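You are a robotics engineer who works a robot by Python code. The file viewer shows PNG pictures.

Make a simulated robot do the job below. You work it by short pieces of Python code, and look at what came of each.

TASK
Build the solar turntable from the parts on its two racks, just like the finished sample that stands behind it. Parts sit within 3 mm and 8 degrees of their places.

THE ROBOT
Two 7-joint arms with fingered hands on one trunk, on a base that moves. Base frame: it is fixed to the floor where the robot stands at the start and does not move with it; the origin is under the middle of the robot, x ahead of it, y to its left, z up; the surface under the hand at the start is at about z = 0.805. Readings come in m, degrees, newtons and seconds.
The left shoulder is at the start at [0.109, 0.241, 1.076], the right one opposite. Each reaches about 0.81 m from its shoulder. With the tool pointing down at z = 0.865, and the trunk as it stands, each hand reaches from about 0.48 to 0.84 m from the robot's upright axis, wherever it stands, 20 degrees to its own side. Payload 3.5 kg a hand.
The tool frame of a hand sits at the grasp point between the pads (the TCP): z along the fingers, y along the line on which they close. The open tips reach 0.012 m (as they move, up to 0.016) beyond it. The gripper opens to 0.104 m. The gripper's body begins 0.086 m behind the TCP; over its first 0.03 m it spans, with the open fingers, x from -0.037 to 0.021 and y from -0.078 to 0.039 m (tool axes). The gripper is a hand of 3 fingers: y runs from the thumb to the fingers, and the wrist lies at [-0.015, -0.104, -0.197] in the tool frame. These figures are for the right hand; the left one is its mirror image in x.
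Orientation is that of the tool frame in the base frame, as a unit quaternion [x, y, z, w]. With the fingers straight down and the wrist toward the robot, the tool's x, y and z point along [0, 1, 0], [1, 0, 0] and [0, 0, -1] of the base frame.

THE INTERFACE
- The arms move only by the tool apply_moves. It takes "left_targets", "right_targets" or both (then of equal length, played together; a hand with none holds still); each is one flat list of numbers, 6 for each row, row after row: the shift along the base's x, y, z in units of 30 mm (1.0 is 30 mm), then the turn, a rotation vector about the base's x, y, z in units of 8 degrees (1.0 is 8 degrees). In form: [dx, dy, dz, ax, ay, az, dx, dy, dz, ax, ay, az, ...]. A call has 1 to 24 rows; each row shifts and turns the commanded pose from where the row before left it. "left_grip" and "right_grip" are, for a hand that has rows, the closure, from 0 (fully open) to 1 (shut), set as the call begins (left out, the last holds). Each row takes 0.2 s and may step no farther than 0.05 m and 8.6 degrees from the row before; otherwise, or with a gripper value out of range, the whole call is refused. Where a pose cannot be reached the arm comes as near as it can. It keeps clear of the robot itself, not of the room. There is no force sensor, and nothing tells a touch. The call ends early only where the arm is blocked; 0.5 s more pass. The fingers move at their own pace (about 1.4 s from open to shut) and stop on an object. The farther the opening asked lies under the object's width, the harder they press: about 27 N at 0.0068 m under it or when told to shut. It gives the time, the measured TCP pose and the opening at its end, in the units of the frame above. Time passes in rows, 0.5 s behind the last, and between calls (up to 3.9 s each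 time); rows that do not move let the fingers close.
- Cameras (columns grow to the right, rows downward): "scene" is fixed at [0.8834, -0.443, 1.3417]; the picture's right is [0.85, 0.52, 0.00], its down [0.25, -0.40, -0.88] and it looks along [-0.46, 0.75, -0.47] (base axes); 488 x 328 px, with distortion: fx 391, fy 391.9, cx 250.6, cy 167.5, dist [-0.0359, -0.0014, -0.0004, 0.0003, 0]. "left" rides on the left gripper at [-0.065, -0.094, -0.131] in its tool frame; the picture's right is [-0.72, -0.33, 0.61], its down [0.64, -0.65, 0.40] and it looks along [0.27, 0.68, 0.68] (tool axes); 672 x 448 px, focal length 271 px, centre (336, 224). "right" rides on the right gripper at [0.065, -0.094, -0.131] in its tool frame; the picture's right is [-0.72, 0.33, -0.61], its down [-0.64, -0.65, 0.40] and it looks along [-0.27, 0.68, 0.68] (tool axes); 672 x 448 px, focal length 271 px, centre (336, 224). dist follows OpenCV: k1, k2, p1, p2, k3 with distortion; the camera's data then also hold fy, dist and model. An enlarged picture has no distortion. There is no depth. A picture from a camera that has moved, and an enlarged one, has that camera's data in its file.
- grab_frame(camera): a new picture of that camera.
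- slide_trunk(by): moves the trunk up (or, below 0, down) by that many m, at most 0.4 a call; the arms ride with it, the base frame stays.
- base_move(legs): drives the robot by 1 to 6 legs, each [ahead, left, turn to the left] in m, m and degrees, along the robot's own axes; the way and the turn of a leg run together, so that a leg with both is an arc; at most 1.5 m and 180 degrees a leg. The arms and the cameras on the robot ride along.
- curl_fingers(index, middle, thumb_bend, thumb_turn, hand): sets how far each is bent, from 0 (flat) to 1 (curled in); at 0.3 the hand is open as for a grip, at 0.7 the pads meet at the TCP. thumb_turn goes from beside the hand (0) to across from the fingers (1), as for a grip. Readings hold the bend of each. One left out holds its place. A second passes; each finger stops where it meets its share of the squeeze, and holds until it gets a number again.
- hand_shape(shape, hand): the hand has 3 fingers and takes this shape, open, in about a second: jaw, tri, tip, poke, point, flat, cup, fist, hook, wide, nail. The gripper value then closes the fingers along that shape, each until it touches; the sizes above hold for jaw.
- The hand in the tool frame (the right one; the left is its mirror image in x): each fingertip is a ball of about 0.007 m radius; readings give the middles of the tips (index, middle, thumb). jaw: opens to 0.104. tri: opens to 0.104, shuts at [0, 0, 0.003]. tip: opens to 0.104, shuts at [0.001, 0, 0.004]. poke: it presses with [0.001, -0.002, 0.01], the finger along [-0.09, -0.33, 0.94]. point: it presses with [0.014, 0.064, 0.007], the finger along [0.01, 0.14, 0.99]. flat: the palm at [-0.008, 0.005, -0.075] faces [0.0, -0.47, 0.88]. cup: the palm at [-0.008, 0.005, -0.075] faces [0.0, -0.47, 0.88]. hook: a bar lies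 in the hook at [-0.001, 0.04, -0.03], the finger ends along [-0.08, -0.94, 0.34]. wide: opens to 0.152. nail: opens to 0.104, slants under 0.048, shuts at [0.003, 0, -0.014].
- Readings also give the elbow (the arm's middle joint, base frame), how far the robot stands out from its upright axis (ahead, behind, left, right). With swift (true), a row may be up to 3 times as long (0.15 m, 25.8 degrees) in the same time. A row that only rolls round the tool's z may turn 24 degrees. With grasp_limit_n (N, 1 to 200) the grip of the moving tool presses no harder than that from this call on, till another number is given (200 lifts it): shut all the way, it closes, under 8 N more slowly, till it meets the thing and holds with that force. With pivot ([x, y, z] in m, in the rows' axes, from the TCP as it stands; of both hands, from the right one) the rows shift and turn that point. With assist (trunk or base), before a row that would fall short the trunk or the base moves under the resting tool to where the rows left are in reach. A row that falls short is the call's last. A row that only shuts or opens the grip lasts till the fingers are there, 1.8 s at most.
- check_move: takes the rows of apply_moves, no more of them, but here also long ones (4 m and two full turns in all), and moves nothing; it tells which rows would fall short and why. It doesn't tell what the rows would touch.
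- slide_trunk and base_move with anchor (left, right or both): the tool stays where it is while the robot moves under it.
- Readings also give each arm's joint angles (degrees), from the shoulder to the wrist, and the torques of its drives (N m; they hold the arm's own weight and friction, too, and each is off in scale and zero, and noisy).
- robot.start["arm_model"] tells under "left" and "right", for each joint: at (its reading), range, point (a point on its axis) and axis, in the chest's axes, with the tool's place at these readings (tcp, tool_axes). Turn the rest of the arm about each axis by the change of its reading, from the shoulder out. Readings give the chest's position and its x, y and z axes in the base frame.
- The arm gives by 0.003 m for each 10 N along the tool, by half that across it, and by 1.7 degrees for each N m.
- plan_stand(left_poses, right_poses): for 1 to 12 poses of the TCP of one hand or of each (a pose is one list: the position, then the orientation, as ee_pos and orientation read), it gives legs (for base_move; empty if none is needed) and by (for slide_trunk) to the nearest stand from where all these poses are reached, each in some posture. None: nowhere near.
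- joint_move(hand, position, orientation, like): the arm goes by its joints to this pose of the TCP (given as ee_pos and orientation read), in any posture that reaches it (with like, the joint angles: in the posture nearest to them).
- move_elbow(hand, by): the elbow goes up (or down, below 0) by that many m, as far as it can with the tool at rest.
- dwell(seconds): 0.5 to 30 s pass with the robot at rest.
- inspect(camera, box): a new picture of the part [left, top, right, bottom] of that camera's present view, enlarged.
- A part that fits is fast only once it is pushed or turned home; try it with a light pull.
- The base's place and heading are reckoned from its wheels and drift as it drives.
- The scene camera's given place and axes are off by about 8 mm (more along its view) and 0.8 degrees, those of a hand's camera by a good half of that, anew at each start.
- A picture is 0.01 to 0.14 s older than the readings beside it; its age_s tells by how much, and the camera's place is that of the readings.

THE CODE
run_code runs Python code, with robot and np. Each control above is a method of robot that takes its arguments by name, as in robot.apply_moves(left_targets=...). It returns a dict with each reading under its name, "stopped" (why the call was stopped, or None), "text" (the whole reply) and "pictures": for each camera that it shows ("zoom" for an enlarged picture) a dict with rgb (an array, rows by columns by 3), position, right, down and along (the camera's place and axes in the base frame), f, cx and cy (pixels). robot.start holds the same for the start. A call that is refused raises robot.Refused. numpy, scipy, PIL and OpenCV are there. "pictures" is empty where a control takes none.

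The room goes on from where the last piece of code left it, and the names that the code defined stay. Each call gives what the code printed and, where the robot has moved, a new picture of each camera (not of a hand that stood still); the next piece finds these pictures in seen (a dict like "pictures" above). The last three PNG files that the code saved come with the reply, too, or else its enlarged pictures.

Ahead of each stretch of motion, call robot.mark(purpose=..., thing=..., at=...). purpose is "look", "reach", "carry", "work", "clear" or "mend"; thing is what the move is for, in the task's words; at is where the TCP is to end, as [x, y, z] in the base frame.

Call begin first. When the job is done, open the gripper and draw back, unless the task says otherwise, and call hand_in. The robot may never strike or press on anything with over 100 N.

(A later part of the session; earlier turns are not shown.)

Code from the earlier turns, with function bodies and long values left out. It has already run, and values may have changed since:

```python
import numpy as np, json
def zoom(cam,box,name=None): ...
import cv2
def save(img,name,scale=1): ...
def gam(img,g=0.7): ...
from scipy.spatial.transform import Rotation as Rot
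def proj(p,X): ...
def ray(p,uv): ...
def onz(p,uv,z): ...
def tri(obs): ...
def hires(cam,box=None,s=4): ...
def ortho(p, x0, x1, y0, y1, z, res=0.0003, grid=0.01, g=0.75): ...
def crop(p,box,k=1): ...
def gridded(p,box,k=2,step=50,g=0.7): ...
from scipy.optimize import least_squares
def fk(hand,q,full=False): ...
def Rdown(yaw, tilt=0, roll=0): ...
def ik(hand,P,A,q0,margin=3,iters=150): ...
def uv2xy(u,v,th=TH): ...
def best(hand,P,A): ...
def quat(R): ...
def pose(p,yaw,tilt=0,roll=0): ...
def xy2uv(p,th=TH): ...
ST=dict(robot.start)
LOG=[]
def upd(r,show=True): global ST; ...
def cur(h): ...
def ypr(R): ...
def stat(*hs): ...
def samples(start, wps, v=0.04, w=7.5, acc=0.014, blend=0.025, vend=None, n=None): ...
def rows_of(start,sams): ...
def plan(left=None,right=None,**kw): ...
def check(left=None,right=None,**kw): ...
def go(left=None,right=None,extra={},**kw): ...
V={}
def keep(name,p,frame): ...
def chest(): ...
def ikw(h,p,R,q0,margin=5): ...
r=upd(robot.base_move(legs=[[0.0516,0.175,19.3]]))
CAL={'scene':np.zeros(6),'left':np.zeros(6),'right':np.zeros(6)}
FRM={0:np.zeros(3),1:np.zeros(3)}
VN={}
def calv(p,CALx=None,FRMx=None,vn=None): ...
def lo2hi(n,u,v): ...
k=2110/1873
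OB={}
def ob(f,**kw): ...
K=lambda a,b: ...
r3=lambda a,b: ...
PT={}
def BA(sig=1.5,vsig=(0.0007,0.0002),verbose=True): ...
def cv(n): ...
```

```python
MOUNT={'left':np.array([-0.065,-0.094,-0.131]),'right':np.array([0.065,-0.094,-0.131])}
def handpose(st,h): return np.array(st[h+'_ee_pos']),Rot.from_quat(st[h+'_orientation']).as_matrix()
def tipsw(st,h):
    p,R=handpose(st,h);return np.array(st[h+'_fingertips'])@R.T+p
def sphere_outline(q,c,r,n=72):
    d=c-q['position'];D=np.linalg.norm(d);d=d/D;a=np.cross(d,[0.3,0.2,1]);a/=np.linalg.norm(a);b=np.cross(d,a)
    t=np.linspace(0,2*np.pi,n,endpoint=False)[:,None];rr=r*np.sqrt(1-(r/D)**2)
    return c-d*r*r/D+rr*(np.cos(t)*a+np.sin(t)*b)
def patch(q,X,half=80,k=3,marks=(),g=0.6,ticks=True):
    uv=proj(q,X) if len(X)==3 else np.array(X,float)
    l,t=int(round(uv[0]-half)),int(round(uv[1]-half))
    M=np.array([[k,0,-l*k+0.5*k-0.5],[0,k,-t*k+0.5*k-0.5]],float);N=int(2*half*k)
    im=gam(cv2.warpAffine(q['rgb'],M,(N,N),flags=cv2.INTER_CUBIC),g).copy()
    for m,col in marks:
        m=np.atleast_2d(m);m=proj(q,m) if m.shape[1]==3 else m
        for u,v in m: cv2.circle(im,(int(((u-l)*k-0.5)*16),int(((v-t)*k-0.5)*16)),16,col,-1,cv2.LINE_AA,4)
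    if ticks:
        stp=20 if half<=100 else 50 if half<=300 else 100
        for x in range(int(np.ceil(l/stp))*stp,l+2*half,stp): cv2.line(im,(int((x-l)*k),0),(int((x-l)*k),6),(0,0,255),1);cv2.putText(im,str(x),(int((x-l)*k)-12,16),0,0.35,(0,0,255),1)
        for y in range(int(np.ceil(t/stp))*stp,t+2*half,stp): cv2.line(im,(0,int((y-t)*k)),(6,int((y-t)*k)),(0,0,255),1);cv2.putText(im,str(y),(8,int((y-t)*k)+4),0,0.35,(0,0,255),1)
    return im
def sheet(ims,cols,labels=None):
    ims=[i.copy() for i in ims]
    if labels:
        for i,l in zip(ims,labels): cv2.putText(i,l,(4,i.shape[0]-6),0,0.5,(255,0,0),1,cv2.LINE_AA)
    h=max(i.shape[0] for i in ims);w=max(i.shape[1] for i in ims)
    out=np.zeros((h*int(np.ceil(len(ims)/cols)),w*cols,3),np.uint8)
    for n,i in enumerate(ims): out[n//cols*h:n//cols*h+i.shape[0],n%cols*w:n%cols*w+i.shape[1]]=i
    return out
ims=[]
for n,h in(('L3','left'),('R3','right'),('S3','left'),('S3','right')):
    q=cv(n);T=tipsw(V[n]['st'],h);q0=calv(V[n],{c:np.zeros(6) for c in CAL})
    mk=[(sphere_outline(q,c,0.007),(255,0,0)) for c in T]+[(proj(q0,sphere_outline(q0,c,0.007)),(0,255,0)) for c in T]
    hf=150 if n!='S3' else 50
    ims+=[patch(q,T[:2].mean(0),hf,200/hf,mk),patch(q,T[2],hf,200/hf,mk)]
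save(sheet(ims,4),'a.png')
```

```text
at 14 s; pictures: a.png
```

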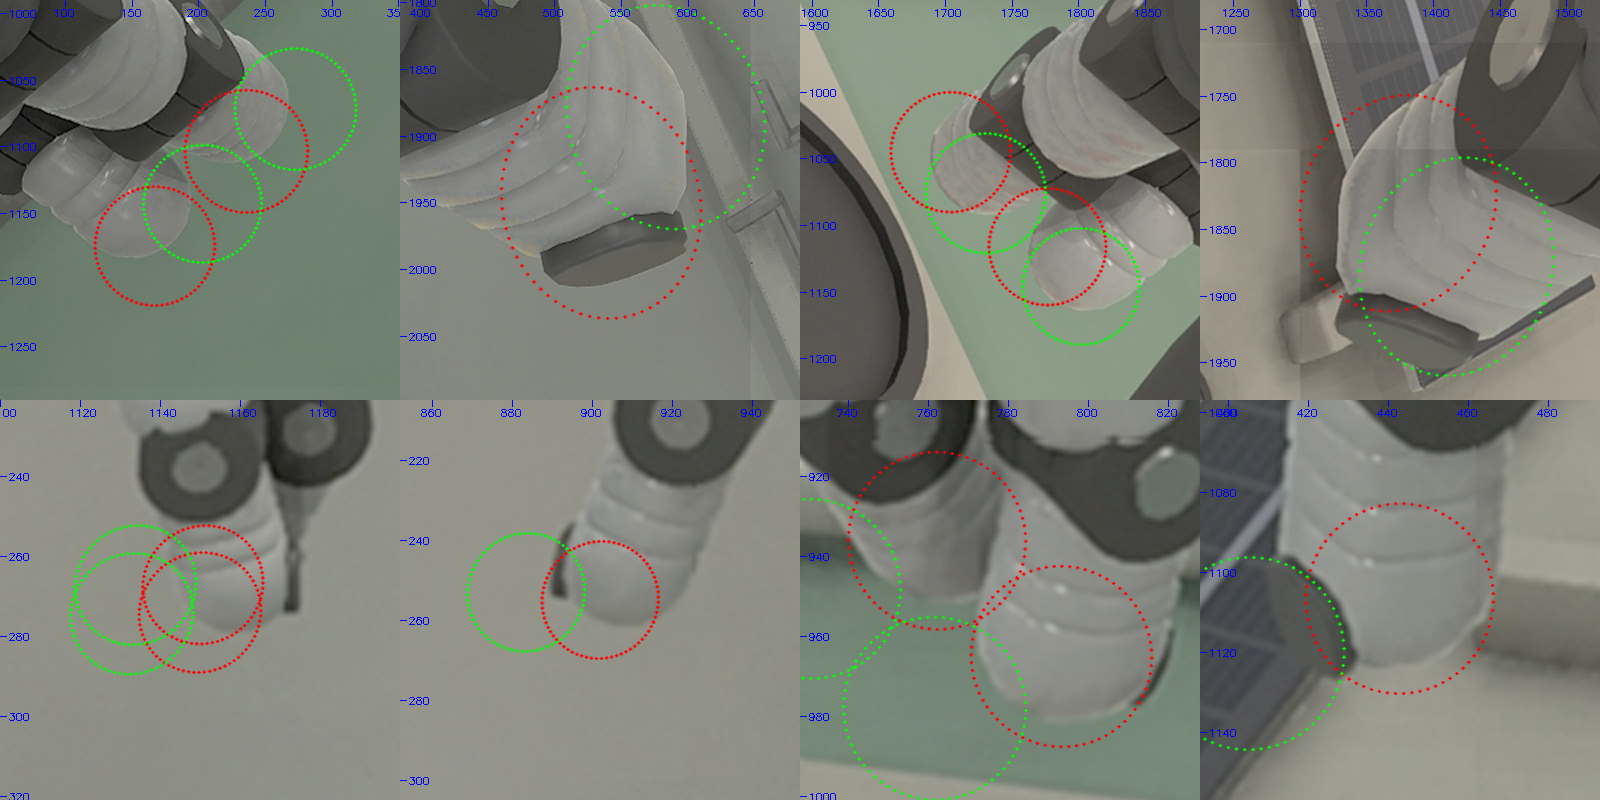

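```python
TIPOB=[('L3','left',0,(223,1067),4),('L3','left',1,(150,1139),4),('L3','left',2,(528,1915),12),('R3','right',0,(1734,1046),4),('R3','right',1,(1806,1120),4),('R3','right',2,(1400,1865),12),
('S3','left',0,(1155,264),1.5),('S3','left',2,(909,243),2),('S3','right',1,(796,959),2),('S3','right',0,(763,929),2),('S3','right',2,(442,1100),2)]
LEVEL=[(['RS1','RS2','RS3','RS4','LS1','LS3','LS4'],0.0002),(['P1','P2','P3','P4'],0.0002),(['A0','A1'],0.0002),(['B0','B1','C0','C1','D0','D1'],0.0003)]
SIGO={}
def BA(sig=1.5,vsig=(0.0007,0.0002),verbose=True):
    fs=[f for f in OB if len(OB[f])>=2]; used={n for f in fs for n in OB[f]}|{t[0] for t in TIPOB}
    vs=sorted(n for n in used if V[n]['cam']!='scene'); frs=[f for f in FRM if f!=1]
    for f in fs:
        if f not in PT: PT[f]=tri([(calv(V[n]),uv) for n,uv in OB[f].items()])[0]
    x0=np.r_[CAL['scene'],CAL['left'],CAL['right'],np.concatenate([FRM[f] for f in frs]),np.concatenate([VN.get(n,np.zeros(6)) for n in vs]),np.concatenate([PT[f] for f in fs])]
    def un(x):
        C={'scene':x[:6],'left':x[6:12],'right':x[12:18]};i=18;Fx={1:np.zeros(3)}
        for f in frs:Fx[f]=x[i:i+3];i+=3
        vn={}
        for n in vs:vn[n]=x[i:i+6];i+=6
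        return C,Fx,vn,dict(zip(fs,x[i:].reshape(-1,3)))
    byv={n:[f for f in fs if n in OB[f]] for n in used}
    TW=[tipsw(V[n]['st'],h)[i] for n,h,i,uv,sg in TIPOB]
    def res(x,rep=False):
        C,Fx,vn,P=un(x);W={n:calv(V[n],C,Fx,vn.get(n)) for n in used}
        r=[];rp={}
        for n,fl in byv.items():
            if not fl: continue
            e=proj(W[n],np.array([P[f] for f in fl]))-np.array([OB[f][n] for f in fl])
            r+=list((e/np.array([SIGO.get(f[:2],sig) for f in fl])[:,None]).ravel())
            if rep: rp.update({(f,n):e[j] for j,f in enumerate(fl)})
        for (n,h,i,uv,sg),X in zip(TIPOB,TW):
            e=proj(W[n],X)-uv;r+=list(e/sg)
            if rep and verbose: print(n,h,i,e.round(1),end='; ')
        if rep:return rp
        for g,sg in LEVEL:
            z=np.array([P[f][2] for f in g if f in P]);r+=list((z-z.mean())/sg)
        r+=list(C['scene']/([.012]*3+[.008,.008,.014]))+list(C['left']/([.007]*3+[.004]*3))+list(C['right']/([.007]*3+[.004]*3))
        for f in frs:r+=list(Fx[f]/[.005,.005,.01])
        for n in vs:r+=list(vn[n]/([vsig[0]]*3+[vsig[1]]*3))
        return np.array(r)
    s_=least_squares(res,x0,loss='soft_l1',f_scale=2,x_scale=0.002)
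    C,Fx,vn,P=un(s_.x);CAL.update(C);FRM.update(Fx);VN.update(vn);PT.update(P)
    rp=res(s_.x,True);e=np.array(list(rp.values()))
    cov=np.linalg.inv(s_.jac.T@s_.jac);sd=np.sqrt(np.diag(cov))
    if verbose:
        print('\nrms',np.sqrt((e**2).mean()),'big',{k_:v.round(1) for k_,v in rp.items() if np.linalg.norm(v)>3*sig})
        for i,c in enumerate(CAL):print(c,np.degrees(CAL[c][:3]).round(3),(CAL[c][3:]*1000).round(2),'sd',np.degrees(sd[6*i:6*i+3]).round(2),(sd[6*i+3:6*i+6]*1000).round(1))
        print(FRM);print({n:(np.degrees(v[:3]).round(2),(v[3:]*1000).round(2)) for n,v in list(vn.items())})
    return rp
BA(sig=2)
def opatch(q,X,half=0.006,res=0.0001):
    a=np.arange(-half,half+res/2,res);G=np.stack([X[0]-a[:,None]+0*a,X[1]-a[None,:]+0*a[:,None],np.full((len(a),len(a)),X[2])],-1)
    uv=proj(q,G).astype(np.float32)-0.5
    return cv2.remap(q['rgb'],uv[...,0],uv[...,1],cv2.INTER_CUBIC)
names=['S0','L0','R0','L1','R1','L2','L3','R3'];ims=[];lb=[]
for f in ['RS1','RS2','RS3','RS4','LS1','LS3','LS4','A0','A1','B0','B1','C0','C1','D0','D1']:
    for n in names:
        im=gam(opatch(cv(n),PT[f],0.005),0.6).copy();cv2.drawMarker(im,(50,50),(255,0,0),0,8);ims.append(im);lb.append(f+n)
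save(sheet(ims,16,lb),'a.png')
for f in PT:print(f,PT[f],end='; ')
```

```text
L3 left 0 [-0.4  0.1]; L3 left 1 [2.8 1.2]; L3 left 2 [-6.6 -0.6]; R3 right 0 [-1.5  0.4]; R3 right 1 [-1.  -1.5]; R3 right 2 [  6.6 -17.1]; S3 left 0 [ 0.4 -1.4]; S3 left 2 [-2.8  0.3]; S3 right 1 [-1.1 -0.4]; S3 right 0 [0.8 0.4]; S3 right 2 [0.4 0.7]; 
rms 1.5159721998383089 big {('RS3', 'L1'): array([5.6, 3.1]), ('RS3', 'R1'): array([11. , -4.8])}
scene [ 0.082 -0.349  0.316] [-5.86  6.2  -4.72] sd [0.09 0.1  0.11] [1.5 1.3 1.7]
left [-0.424  0.141  0.331] [ 6.68 -0.98  5.86] sd [0.12 0.12 0.08] [0.7 0.7 0.8]
right [ 0.014 -0.191 -0.227] [0.86 4.34 3.27] sd [0.09 0.13 0.08] [0.7 0.6 0.8]
{0: array([-0.0004, -0.0004, -0.0084]), 1: array([0., 0., 0.])}
{'L0': (array([0.  , 0.  , 0.03]), array([ 0.02,  0.03, -0.04])), 'L1': (array([-0.  ,  0.04, -0.02]), array([-0.07, -0.05, -0.08])), 'L2': (array([ 0.  , -0.06, -0.01]), array([0.12, 0.  , 0.12])), 'L3': (array([-0.  ,  0.01,  0.  ]), array([-0.06, -0.01, -0.02])), 'R0': (array([-0.01,  0.03,  0.  ]), array([-0.14, -0.03,  0.09])), 'R1': (array([ 0.05, -0.07, -0.01]), array([0.07, 0.04, 0.17])), 'R3': (array([-0.04,  0.03,  0.01]), array([ 0.01,  0.08, -0.28]))}
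RS1 [0.3985 0.1775 0.8038]; RS2 [0.7105 0.2815 0.8038]; RS3 [0.7958 0.0258 0.8037]; RS4 [ 0.4835 -0.0779  0.8037]; LS1 [0.3082 0.4493 0.8037]; LS3 [0.5488 0.8666 0.8038]; LS4 [0.6516 0.5624 0.8037]; P1 [0.3709 0.387  0.8611]; P2 [0.5094 0.4388 0.8611]; P3 [0.5613 0.299  0.8611]; P4 [0.422  0.2483 0.8611]; G5 [0.4662 0.3431 0.8512]; G4 [0.4762 0.3164 0.8467]; G3 [0.5047 0.3163 0.8424]; G2 [0.5094 0.3445 0.8376]; G1 [0.4994 0.3712 0.8331]; A0 [0.4666 0.1601 0.8067]; A1 [0.4769 0.0779 0.8067]; B0 [0.5596 0.1898 0.8164]; B1 [0.5864 0.1115 0.8164]; C0 [0.527  0.0618 0.8165]; C1 [ 0.5437 -0.019   0.8164]; D0 [0.6035 0.0912 0.8164]; D1 [0.6273 0.0119 0.8163]; gA [0.5064 0.5504 0.8158];
at 14 s; pictures: a.png
```

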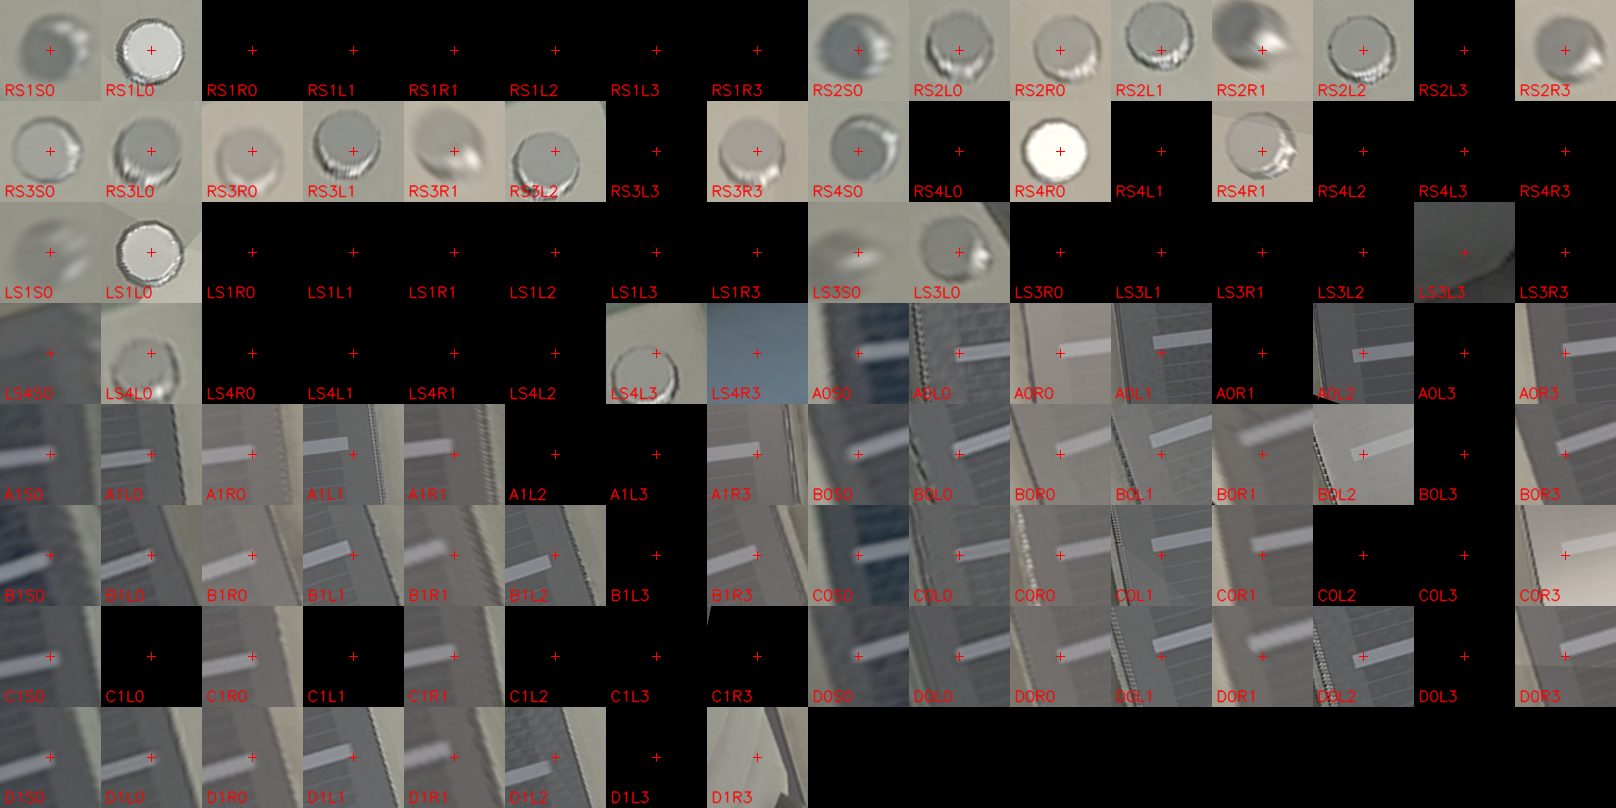

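```python
from scipy.ndimage import gaussian_filter1d,gaussian_filter,map_coordinates
def sample(q,X):
    uv=proj(q,X).astype(np.float32)-0.5
    return cv2.remap(q['rgb'],uv[...,0],uv[...,1],cv2.INTER_CUBIC).astype(float)
def inview(q,X,m=25):
    uv=proj(q,X);H,W=q['rgb'].shape[:2];return m<uv[0]<W-m and m<uv[1]<H-m and (X-q['position'])@q['along']>0
def peak(y):
    i=int(np.argmax(y[1:-1]))+1;d=y[i-1]-2*y[i]+y[i+1];return i+(0.5*(y[i-1]-y[i+1])/d if d<0 else 0)
def line_end(q,X,d):
    d=d/np.linalg.norm(d);n_=np.cross([0,0,1],d);n_/=np.linalg.norm(n_)
    a=np.arange(-0.003,0.007,0.00005);b=np.arange(-0.003,0.003,0.00005)
    I=sample(q,X+a[:,None,None]*d+b[None,:,None]*n_).mean(-1)
    pr=gaussian_filter1d(I[(a>0.0025)].mean(0),8);j=peak(pr)
    pr=I[(a>0.0025)].mean(0);m=np.abs(np.arange(len(b))-j)<22;w_=np.clip(pr-np.percentile(pr[m],20),0,None)*m;j=(w_*np.arange(len(b))).sum()/w_.sum()
    ji=int(round(j));c=I[:,ji-7:ji+8].mean(1)-0.5*(I[:,max(ji-30,0):ji-18].mean(1)+I[:,ji+18:ji+30].mean(1))
    i=peak(gaussian_filter1d(c,5,order=1)[:110])
    return proj(q,X+(a[0]+i*0.00005)*d+(b[0]+j*0.00005)*n_)
def screw(q,X):
    I=opatch(q,X,0.007).astype(float);bg=np.median(np.r_[I[:8].reshape(-1,3),I[-8:].reshape(-1,3),I[:,:8].reshape(-1,3),I[:,-8:].reshape(-1,3)],0)
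    ch=I/I.sum(-1,keepdims=True)-bg/bg.sum();D=np.linalg.norm(ch,axis=-1)/0.02+np.abs(I.mean(-1)-bg.mean())/25
    m=(gaussian_filter(D,2)>0.5).astype(np.uint8);cs,_=cv2.findContours(m,cv2.RETR_EXTERNAL,cv2.CHAIN_APPROX_NONE);c=cv2.convexHull(max(cs,key=cv2.contourArea));M=cv2.moments(c)
    return proj(q,X+[0.007-M['m01']/M['m00']*1e-4,0.007-M['m10']/M['m00']*1e-4,0]),np.sqrt(M['m00']/np.pi)*0.1
for it in range(2):
  for n in names:
    q=cv(n)
    for a_,b_ in [('A0','A1'),('A1','A0'),('B0','B1'),('B1','B0'),('C0','C1'),('C1','C0'),('D0','D1'),('D1','D0')]:
        if inview(q,PT[a_]) and (a_,n) not in[('D1','R3'),('C0','R3')]: OB[a_][n]=line_end(q,PT[a_],PT[b_]-PT[a_])
    for f in ['RS1','RS2','RS3','RS4','LS1','LS3','LS4']:
        if n in OB[f] and (f,n) not in [('RS3','L2')]:
            uv,rad=screw(q,PT[f])
            if 2.7<rad<4.2: OB[f][n]=uv
            else: print(f,n,rad)
  SIGO.update({f:0.6 for f in['A0','A1','B0','B1','C0','C1','D0','D1']});SIGO['RS']=1;SIGO['LS']=1
  rp=BA(sig=1.5,vsig=(0.002,0.0006),verbose=it==1)
for f in PT:print(f,PT[f],end='; ')
```

```text
LS3 S0 4.645750943893993
LS1 L0 7.7835673464909965
LS3 L0 7.898654169668589
LS4 L0 7.4748200193610534
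RS4 R1 6.151995242785279
LS4 L3 7.898654169668589
LS3 S0 5.231926859425223
LS1 L0 7.7835673464909965
LS3 L0 7.898654169668589
LS4 L0 7.478864432533571
RS4 R1 4.869220869132931
LS4 L3 7.898654169668589
L3 left 0 [-0.5 -0.7]; L3 left 1 [2.7 0.2]; L3 left 2 [-7.7 -3.9]; R3 right 0 [-1.7  1.6]; R3 right 1 [-1.6 -0.6]; R3 right 2 [  8.3 -19.7]; S3 left 0 [ 1.1 -2.4]; S3 left 2 [-2.4 -0.4]; S3 right 1 [-1.3  0. ]; S3 right 0 [0.5 0.8]; S3 right 2 [0.1 1.6]; 
rms 0.5533278203903687 big {}
scene [ 0.046 -0.434  0.382] [-4.58  5.53 -4.64] sd [0.05 0.07 0.06] [1.1 0.8 1.2]
left [-0.501  0.216  0.25 ] [ 6.29 -1.3   5.36] sd [0.1  0.1  0.09] [0.7 0.7 0.7]
right [-0.037 -0.166 -0.284] [1.07 3.74 2.07] sd [0.09 0.1  0.08] [0.7 0.6 0.7]
{0: array([-0.0002, -0.0014, -0.0074]), 1: array([0., 0., 0.])}
{'L0': (array([ 0.02, -0.05, -0.03]), array([ 0.1 ,  0.33, -0.59])), 'L1': (array([ 0.  ,  0.06, -0.04]), array([-0.74, -0.16,  0.1 ])), 'L2': (array([-0.02, -0.05,  0.04]), array([ 0.69, -0.1 ,  0.37])), 'L3': (array([-0.01,  0.09,  0.03]), array([ 0.03, -0.12, -0.05])), 'R0': (array([-0.  ,  0.01,  0.02]), array([-0.22, -0.04,  0.49])), 'R1': (array([ 0.03, -0.01,  0.02]), array([ 0.15, -0.04,  0.27])), 'R3': (array([-0.04, -0.  , -0.02]), array([ 0.03,  0.22, -0.91]))}
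RS1 [0.3984 0.1769 0.804 ]; RS2 [0.7107 0.2812 0.804 ]; RS3 [0.7959 0.0259 0.804 ]; RS4 [ 0.4834 -0.0782  0.8039]; LS1 [0.3079 0.4484 0.804 ]; LS3 [0.5478 0.8653 0.8041]; LS4 [0.6509 0.5619 0.804 ]; P1 [0.3708 0.3863 0.8613]; P2 [0.5092 0.4381 0.8613]; P3 [0.5611 0.2989 0.8614]; P4 [0.4218 0.2477 0.8614]; G5 [0.4661 0.3425 0.8514]; G4 [0.476  0.3158 0.847 ]; G3 [0.5045 0.3158 0.8427]; G2 [0.5092 0.3439 0.8378]; G1 [0.4992 0.3706 0.8333]; A0 [0.4666 0.1598 0.8071]; A1 [0.4772 0.0772 0.8071]; B0 [0.5598 0.1899 0.817 ]; B1 [0.5864 0.1111 0.8171]; C0 [0.5272 0.0616 0.8171]; C1 [ 0.5437 -0.02    0.817 ]; D0 [0.6036 0.0911 0.817 ]; D1 [0.6274 0.0114 0.8169]; gA [0.506  0.5499 0.8156];
at 14 s; pictures: none, as the robot has not moved
```

```python
ZR=0.803
def circ(c,r,nrm=(0,0,1),n=72,a0=0,a1=360):
    nrm=np.array(nrm,float);nrm/=np.linalg.norm(nrm);a=np.cross([0,1,0],nrm);a/=np.linalg.norm(a);b=np.cross(nrm,a)
    t=np.radians(np.linspace(a0,a1,n,endpoint=False))[:,None];return np.array(c)+r*(np.cos(t)*a+np.sin(t)*b)
print(tri([(cv('L0'),K(373,1141)),(cv('R3'),(1253,181)),(cv('L3'),lo2hi('L3',418,246.5))]))
m=tri([(cv('L0'),K(373,1141)),(cv('R3'),(1253,181)),(cv('L3'),lo2hi('L3',418,246.5))])[0]
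ims=[]
for n in['L3','R3','L0']:
    mk=[(circ([m[0],m[1],ZR],.012),(255,0,0)),(circ([m[0],m[1],ZR+.008],.012),(0,255,0)),(circ(m,.007),(0,0,255))]
    ims.append(patch(cv(n),m-[0,0,.008],70,3.5,mk))
ring=onz(cv('L0'),K(936,1033),0.812);print(ring)
for n in['S0','R3','L0']:
    mk=[(circ(ring,.013),(255,0,0)),(circ(ring,.0155),(0,255,0))]
    ims.append(patch(cv(n),ring,80,3,mk))
save(sheet(ims,3),'a.png')
```

```text
(array([0.5994, 0.6   , 0.8195]), array([0.0009, 0.0007, 0.001 ]))
[0.4756 0.3845 0.812 ]
at 14 s; pictures: a.png
```

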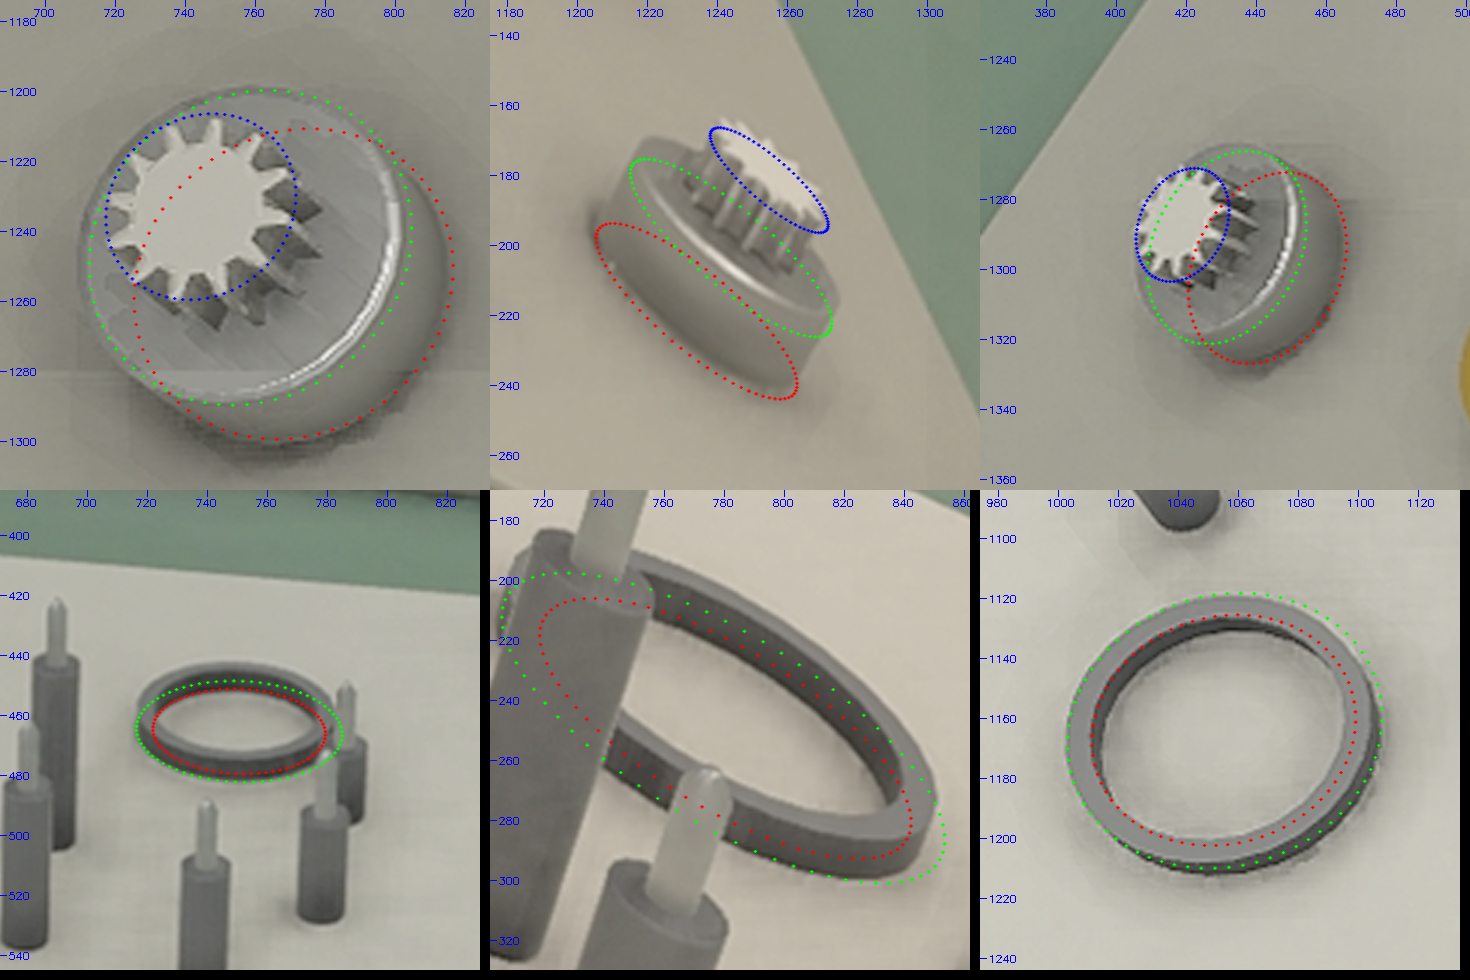

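```python
def camat(h,p,R):
    sx=-1 if h=='left' else 1
    al=np.array([-0.268*sx,0.684,0.679]);rt=np.array([-0.72,0.326*sx,-0.613*sx]);dn=np.cross(al,rt)
    return dict(position=p+R@MOUNT[h],right=R@rt,down=R@dn,along=R@al,f=271.2,cx=336,cy=224)
def UV(u,v,z): return np.r_[uv2xy(u,v),z]
C0=np.mean([PT[p] for p in('P1','P2','P3','P4')],0);print(C0,xy2uv(C0))
for (u,v,z,yaw,tl) in [(0.50,-0.06,0.89,81,20),(0.50,-0.04,0.885,75,25),(0.49,-0.03,0.89,70,25),(0.51,-0.04,0.88,80,30)]:
    p=UV(u,v,z);R=Rdown(yaw,tl);c=camat('right',p,R)
    print((u,v,z,yaw,tl),'cam',xy2uv(c['position']).round(3),[proj(c,X).round(0).tolist() for X in[PT['P1']+[0,0,.05],PT['P2']+[0,0,.05],PT['P3']-[0,0,.05],PT['P4']-[0,0,.05],C0,m]],ikw('right',p,R,ST['right_joint angles']))
for yaw in(20,35,45,55):
    print(yaw,ikw('left',[ring[0],ring[1],0.822],Rdown(yaw),ST['left_joint angles']),ikw('left',[m[0],m[1],0.815],Rdown(yaw),ST['left_joint angles']))
```

```text
[0.4657 0.3427 0.8614] [0.5519 0.1725 0.8614]
(0.5, -0.06, 0.89, 81, 20) cam [ 0.38  -0.147  0.981] [[272.0, 61.0], [347.0, 126.0], [329.0, 231.0], [233.0, 187.0], [302.0, 151.0], [344.0, 163.0]] (array([ 55.4444,  76.84  , -74.794 , 115.8355, 118.4666, -23.2333, -57.93  ]), np.float64(2.9857672497276015e-05), array([ 0.3289, -0.2724,  1.1395]))
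(0.5, -0.04, 0.885, 75, 25) cam [ 0.368 -0.12   0.964] [[246.0, 59.0], [326.0, 128.0], [316.0, 238.0], [214.0, 201.0], [284.0, 156.0], [319.0, 165.0]] (array([ 50.5091,  76.3273, -75.0066, 119.4737, 113.0974, -10.9883, -52.4995]), np.float64(0.00013739733108190428), array([ 0.3252, -0.2728,  1.1312]))
(0.49, -0.03, 0.89, 70, 25) cam [ 0.351 -0.098  0.969] [[234.0, 58.0], [318.0, 125.0], [313.0, 239.0], [212.0, 212.0], [277.0, 158.0], [308.0, 158.0]] (array([ 46.2325,  77.2919, -72.4167, 125.8278,  55.3501,  -8.5069,   6.2846]), np.float64(7.256048885266784e-05), array([ 0.3187, -0.2768,  1.1308]))
(0.51, -0.04, 0.88, 80, 30) cam [ 0.382 -0.137  0.946] [[249.0, 79.0], [325.0, 147.0], [314.0, 252.0], [211.0, 205.0], [283.0, 169.0], [318.0, 187.0]] (array([ 36.7767,  72.1189, -59.427 , 111.6056, 139.9012, -20.3769, -84.3639]), np.float64(8.102725603542398e-05), array([ 0.3201, -0.2671,  1.1038]))
20 (array([ 48.2831,  17.5529, -65.0513, 100.9829,  10.564 , -87.0444,  65.909 ]), np.float64(7.49977721495788e-05), array([0.1742, 0.5574, 0.9825])) (array([ 62.3951,  18.1506, -51.9074,  52.4079,  31.0584, -54.3307,  30.8286]), np.float64(0.00017033596029429095), array([0.2177, 0.5792, 1.0438]))
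35 (array([ 48.7859,  12.6467, -65.7447,  97.2988,   6.1384, -96.5509,  78.2562]), np.float64(3.92034701708583e-06), array([0.187 , 0.5347, 0.9806])) (array([ 62.8349,  14.8719, -52.4179,  51.3184,  20.6093, -61.175 ,  49.5102]), np.float64(4.750478924027966e-06), array([0.2272, 0.5644, 1.0435]))
45 (array([  49.1399,    9.1051,  -65.5648,   93.7458,    4.1157, -102.3537,   85.7377]), np.float64(2.6429934306703592e-05), array([0.1956, 0.518 , 0.9805])) (array([ 63.9484,  11.7591, -52.7328,  48.0019,  15.6685, -65.6849,  59.9364]), np.float64(4.331154352161998e-05), array([0.2373, 0.5506, 1.0469]))
55 (array([  49.4793,    5.4125,  -64.7714,   89.3717,    2.5681, -107.54  ,   92.7555]), np.float64(1.983111574686273e-06), array([0.2039, 0.5004, 0.9814])) (array([ 65.8412,   7.7215, -52.7748,  41.9687,  11.9712, -69.3602,  69.0694]), np.float64(1.017275386554301e-05), array([0.2505, 0.5327, 1.0545]))
at 14 s; pictures: none, as the robot has not moved
```

```python
print(tri([(cv('L3'),(1082,660)),(cv('R3'),(1503,190))]))
def G(w): return float(np.clip(1-w/0.104,0,1))
mot=np.array([0.5995,0.6000,ZR])
Rm=Rdown(42)
Lw=[(mot+[0,0,0.045],Rm)];Rw=[(UV(0.50,-0.05,0.885),Rdown(76,18))]
r=check(Lw,Rw)
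robot.mark(purpose='reach',thing='the motor',at=list(map(float,mot+[0,0,0.012])))
r=go(Lw,Rw,extra=dict(left_grip=G(0.044)));stat()
```

```text
(array([0.6398, 0.4865, 0.9047]), array([0.0002, 0.0002]))
7 rows: every row is in reach
left fingertips at the last pose, as now bent (base frame): [[0.647, 0.635, 0.844], [0.636, 0.648, 0.843], [0.556, 0.561, 0.845]]
right fingertips at the last pose, as now bent (base frame): [[0.497, 0.171, 0.902], [0.514, 0.168, 0.901], [0.476, 0.062, 0.866]]
left 7 rows; err mm [-0.5  0.9  0.1] deg [-0.09 -0.21 -0.16] w 0.0422 elbow [0.2315, 0.5653, 1.0498]
right 7 rows; err mm [ 0.8 -0.3  1. ] deg [ 0.1   0.12 -0.05] w 0.1036 elbow [0.3325, -0.2688, 1.1392]
left p [0.599  0.6009 0.8481] yaw/tilt/roll [41.84  0.09 -0.21] w 0.0422 jaw elbow [0.2315, 0.5653, 1.0498] q [64.6, 14.6, -51.0, 54.9, 17.9, -69.6, 55.8]
   tips [[-0.0058, 0.0272, 0.0038], [0.0109, 0.028, 0.0032], [-0.0005, -0.027, 0.0031]] bend [0.55, 0.54, 0.54, 1.0]
right p [0.4898 0.1152 0.886 ] yaw/tilt/roll [75.95 18.07  0.14] w 0.1036 jaw elbow [0.3325, -0.2688, 1.1392] q [57.4, 76.0, -77.8, 119.6, 95.0, -19.1, -31.8]
   tips [[0.0059, 0.0584, 0.0026], [-0.0111, 0.0589, 0.0038], [-0.0006, -0.0594, 0.0026]] bend [0.3, 0.3, 0.3, 0.97]
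at 15 s; pictures: scene, right, left
```

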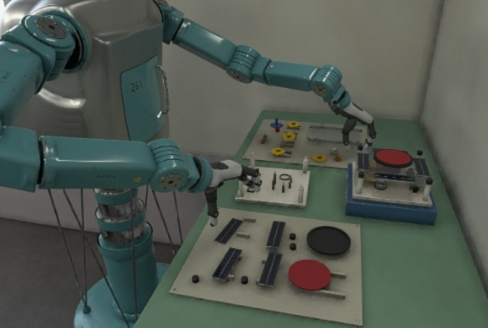

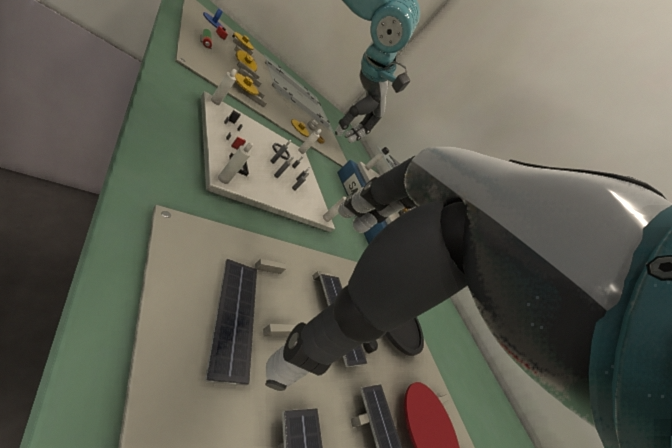

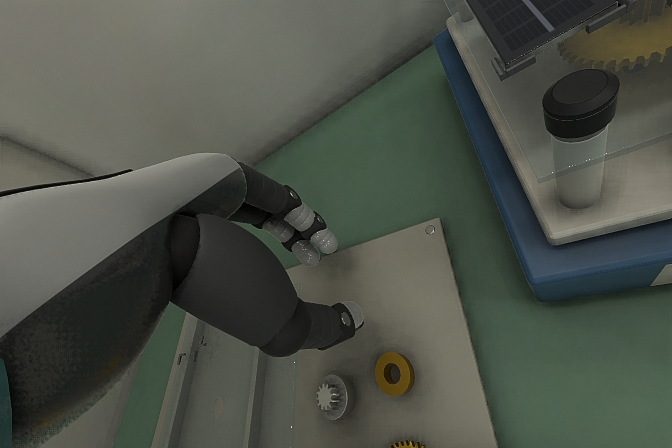

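```python
keep('L4',hires('left',[250,200,470,448],6),1);keep('R4',hires('right',[150,0,390,400],6),1);keep('S4',hires('scene',[160,100,450,328],6),1)
q=cv('L4');T=tipsw(ST,'left')
mk=[(sphere_outline(q,c,0.007),(255,0,0)) for c in T]+[(circ([m[0],m[1],ZR],.012),(255,0,0)),(circ([m[0],m[1],ZR+.010],.012),(0,255,0)),(circ(m,.007),(0,0,255)),(circ(PT['LS4'],.0033),(0,0,255))]
save(patch(q,(650,740),740,0.8,mk),'a.png')
q=cv('R4');mk=[(np.array(list(PT.values())),(255,0,0))]
save(patch(q,(680,700),680,1.1,mk),'b.png')
```

```text
at 15 s; pictures: a.png, b.png
```

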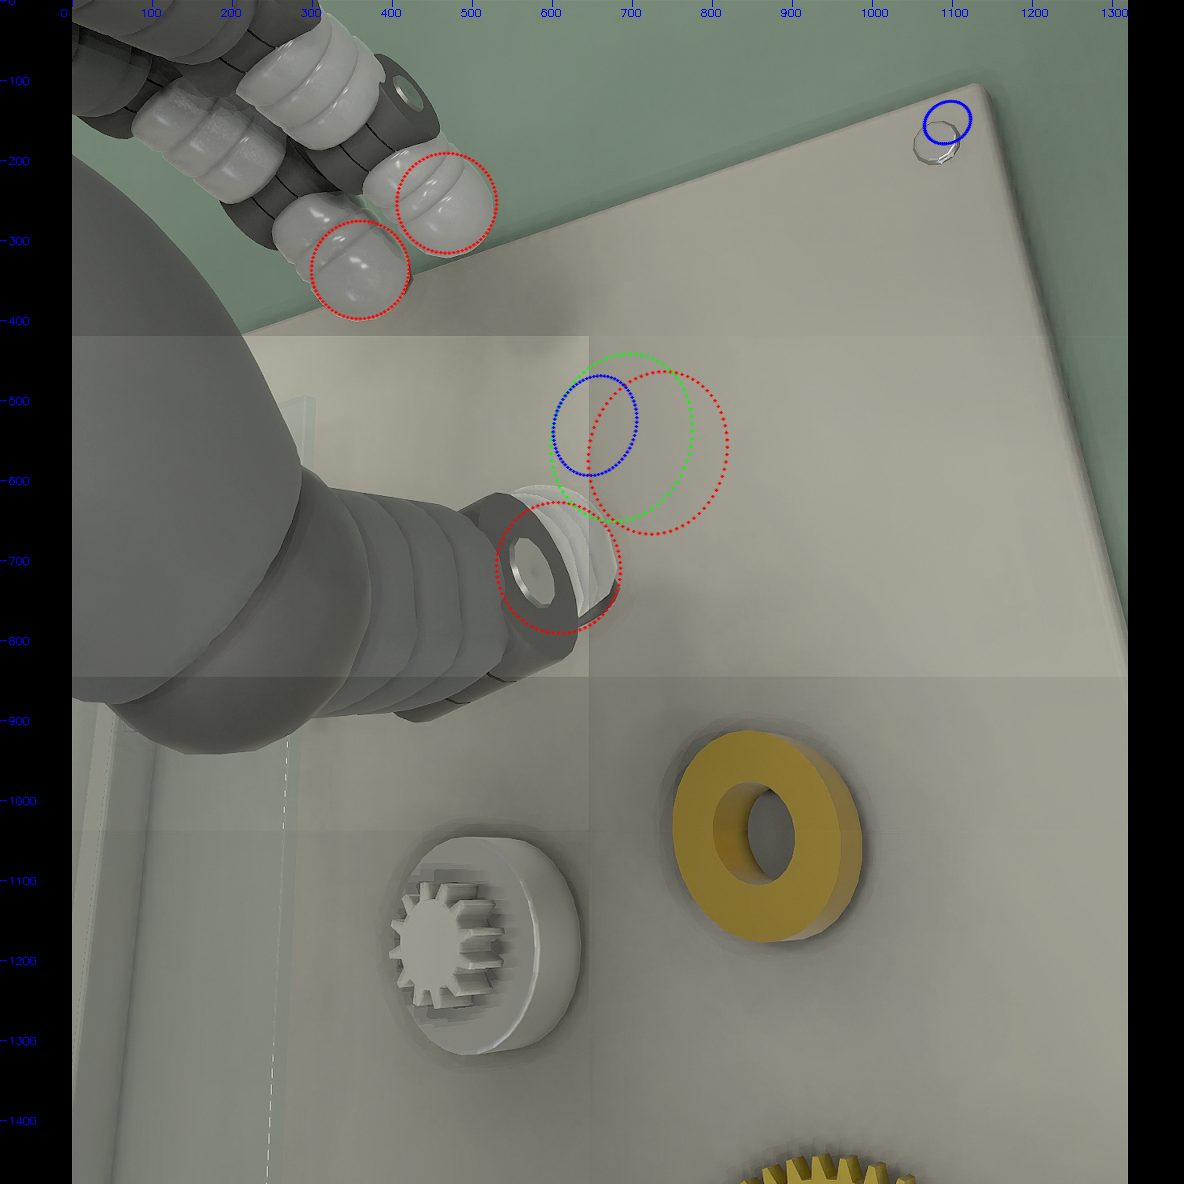

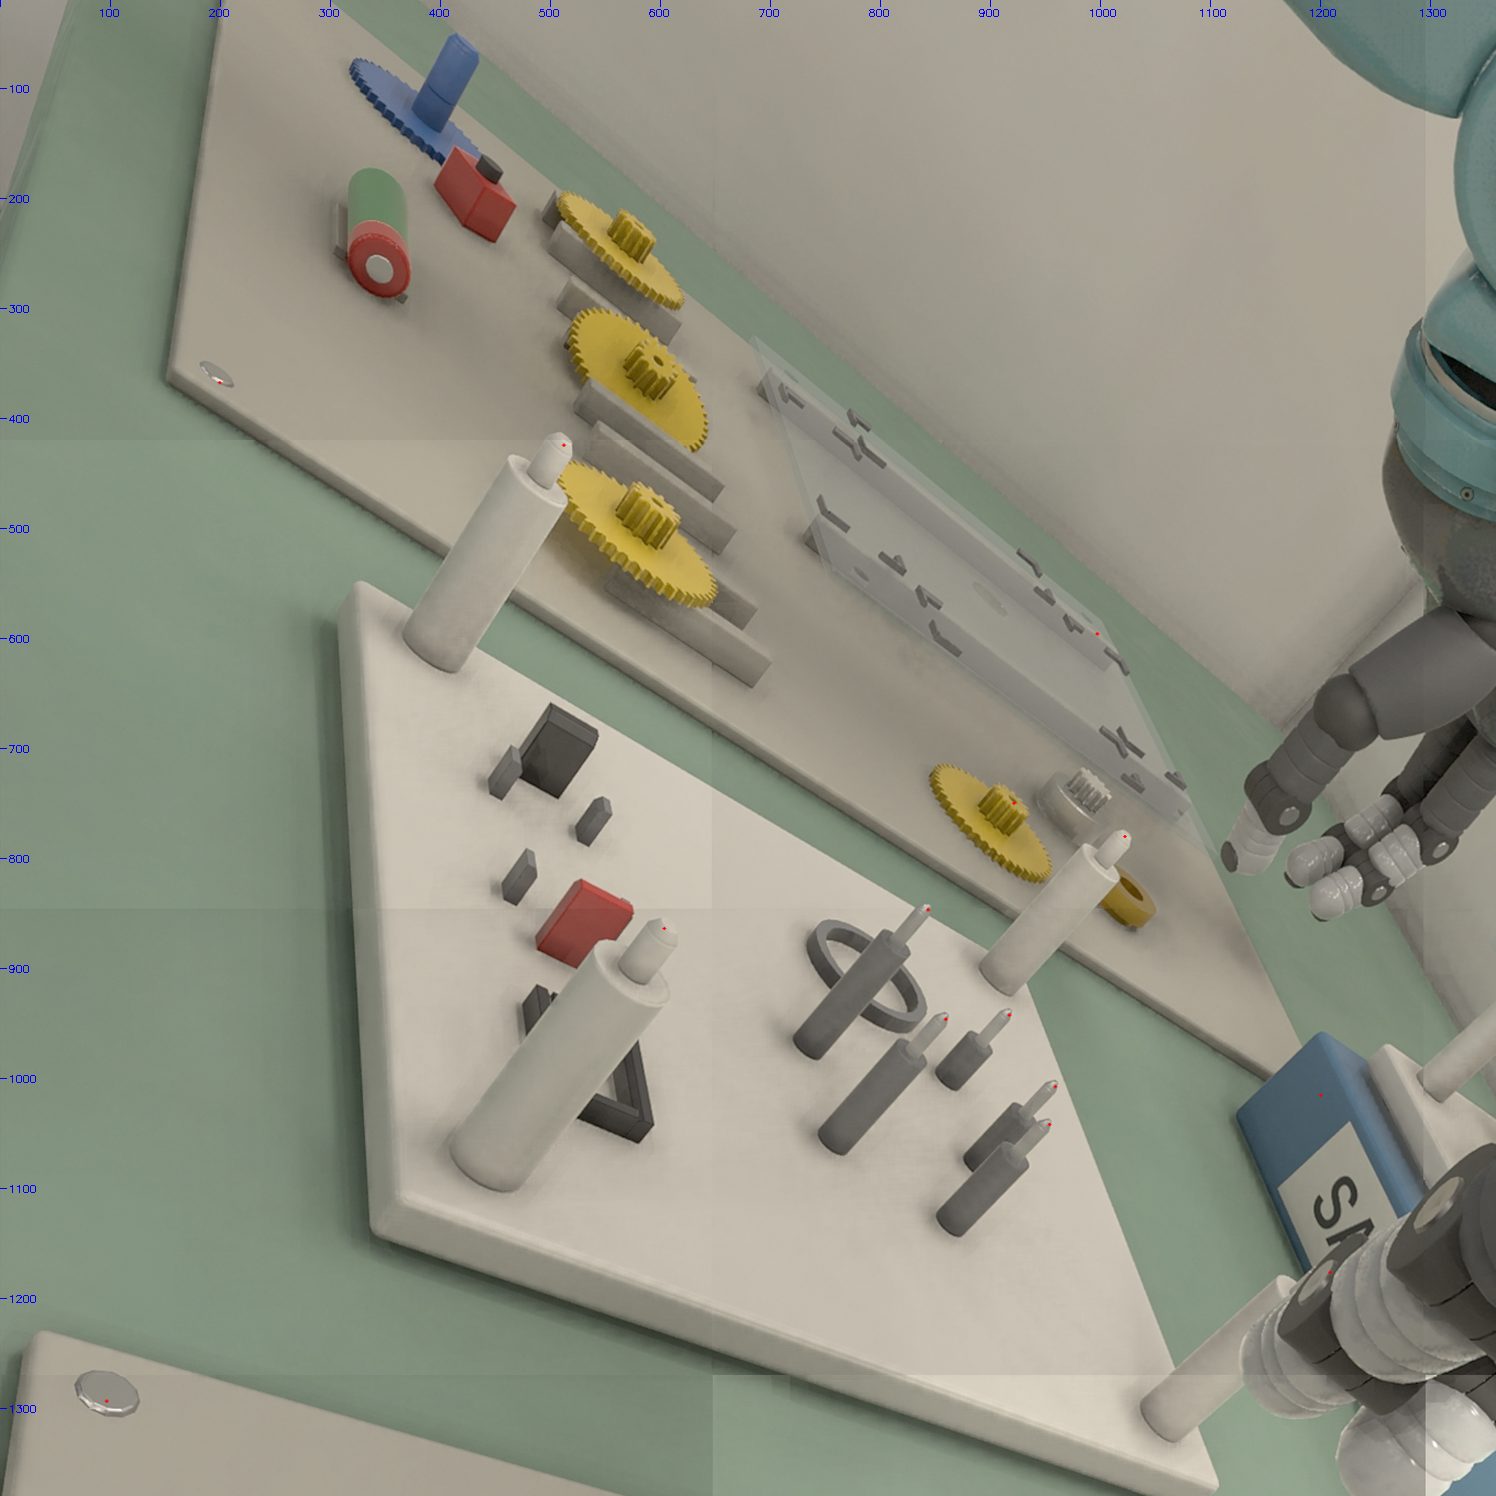

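```python
a=V['S3']['rgb'][300+60:300+460,450:1350];b=V['S4']['rgb'][60:460,450:1350]
save(np.vstack([gam(a),gam(b)]),'a.png',1.6)
m2,e=tri([(cv('L4'),(442,1180)),(cv('R4'),(993,731))]);print(m2,e)
print(LOG[-1])
```

```text
[0.532  0.608  0.8208] [0.0003 0.0003]
{'stopped': None, 'text': "time_s: 15.4\nleft_ee_pos: [0.599, 0.6009, 0.8481]\nleft_orientation: [0.408, 0.913, 0.0, 0.002]\nleft_width: 0.0422\nleft_shape: jaw\nleft_bend: [0.55, 0.54, 0.54, 1.0]\nleft_fingertips: [[-0.0058, 0.0272, 0.0038], [0.0109, 0.028, 0.0032], [-0.0005, -0.027, 0.0031]]\nleft_joint angles: [64.6, 14.6, -51.0, 54.9, 17.9, -69.6, 55.8]\nleft_joint torques: [15.68, 0.71, 2.87, 3.25, -0.42, 0.43, 0.06]\nleft_elbow: [0.2315, 0.5653, 1.0498]\nright_ee_pos: [0.4898, 0.1152, 0.886]\nright_orientation: [0.121, 0.98, 0.156, 0.018]\nright_width: 0.1036\nright_shape: jaw\nright_bend: [0.3, 0.3, 0.3, 0.97]\nright_fingertips: [[0.0059, 0.0584, 0.0026], [-0.0111, 0.0589, 0.0038], [-0.0006, -0.0594, 0.0026]]\nright_joint angles: [57.4, 76.0, -77.8, 119.6, 95.0, -19.1, -31.8]\nright_joint torques: [8.68, 4.31, 3.77, 0.74, 0.26, 0.63, -0.08]\nright_elbow: [0.3325, -0.2688, 1.1392]\nleft joints allow a turn about the tool's z of: [60.0, -30.0]\nright joints allow a turn about the tool's z of: [0.0, 0.0]\ntrunk travel left (down, up): [-0.296, 0.458]\nrobot x, y, heading: [0.0189, 0.1748, 19.1]\nstands out: [0.743, 0.24, 0.372, 0.593]\nchest position: [0.0646, 0.1948, 1.2011]\nchest axes: [[0.9365, 0.3254, -0.1307], [-0.3282, 0.9446, -0.0001], [0.1234, 0.043, 0.9914]]", 'time_s': 15.4, 'left_ee_pos': [0.599, 0.6009, 0.8481], 'left_orientation': [0.408, 0.913, 0.0, 0.002], 'left_width': 0.0422, 'left_shape': 'jaw', 'left_bend': [0.55, 0.54, 0.54, 1.0], 'left_fingertips': [[-0.0058, 0.0272, 0.0038], [0.0109,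 0.028, 0.0032], [-0.0005, -0.027, 0.0031]], 'left_joint angles': [64.6, 14.6, -51.0, 54.9, 17.9, -69.6, 55.8], 'left_joint torques': [15.68, 0.71, 2.87, 3.25, -0.42, 0.43, 0.06], 'left_elbow': [0.2315, 0.5653, 1.0498], 'right_ee_pos': [0.4898, 0.1152, 0.886], 'right_orientation': [0.121, 0.98, 0.156, 0.018], 'right_width': 0.1036, 'right_shape': 'jaw', 'right_bend': [0.3, 0.3, 0.3, 0.97], 'right_fingertips': [[0.0059, 0.0584, 0.0026], [-0.0111, 0.0589, 0.0038], [-0.0006, -0.0594, 0.0026]], 'right_joint angles': [57.4, 76.0, -77.8, 119.6, 95.0, -19.1, -31.8], 'right_joint torques': [8.68, 4.31, 3.77, 0.74, 0.26, 0.63, -0.08], 'right_elbow': [0.3325, -0.2688, 1.1392], "left joints allow a turn about the tool's z of": [60.0, -30.0], "right joints allow a turn about the tool's z of": [0.0, 0.0], 'trunk travel left (down, up)': [-0.296, 0.458], 'robot x, y, heading': [0.0189, 0.1748, 19.1], 'stands out': [0.743, 0.24, 0.372, 0.593], 'chest position': [0.0646, 0.1948, 1.2011], 'chest axes': [[0.9365, 0.3254, -0.1307], [-0.3282, 0.9446, -0.0001], [0.1234, 0.043, 0.9914]]}
at 15 s; pictures: a.png
```

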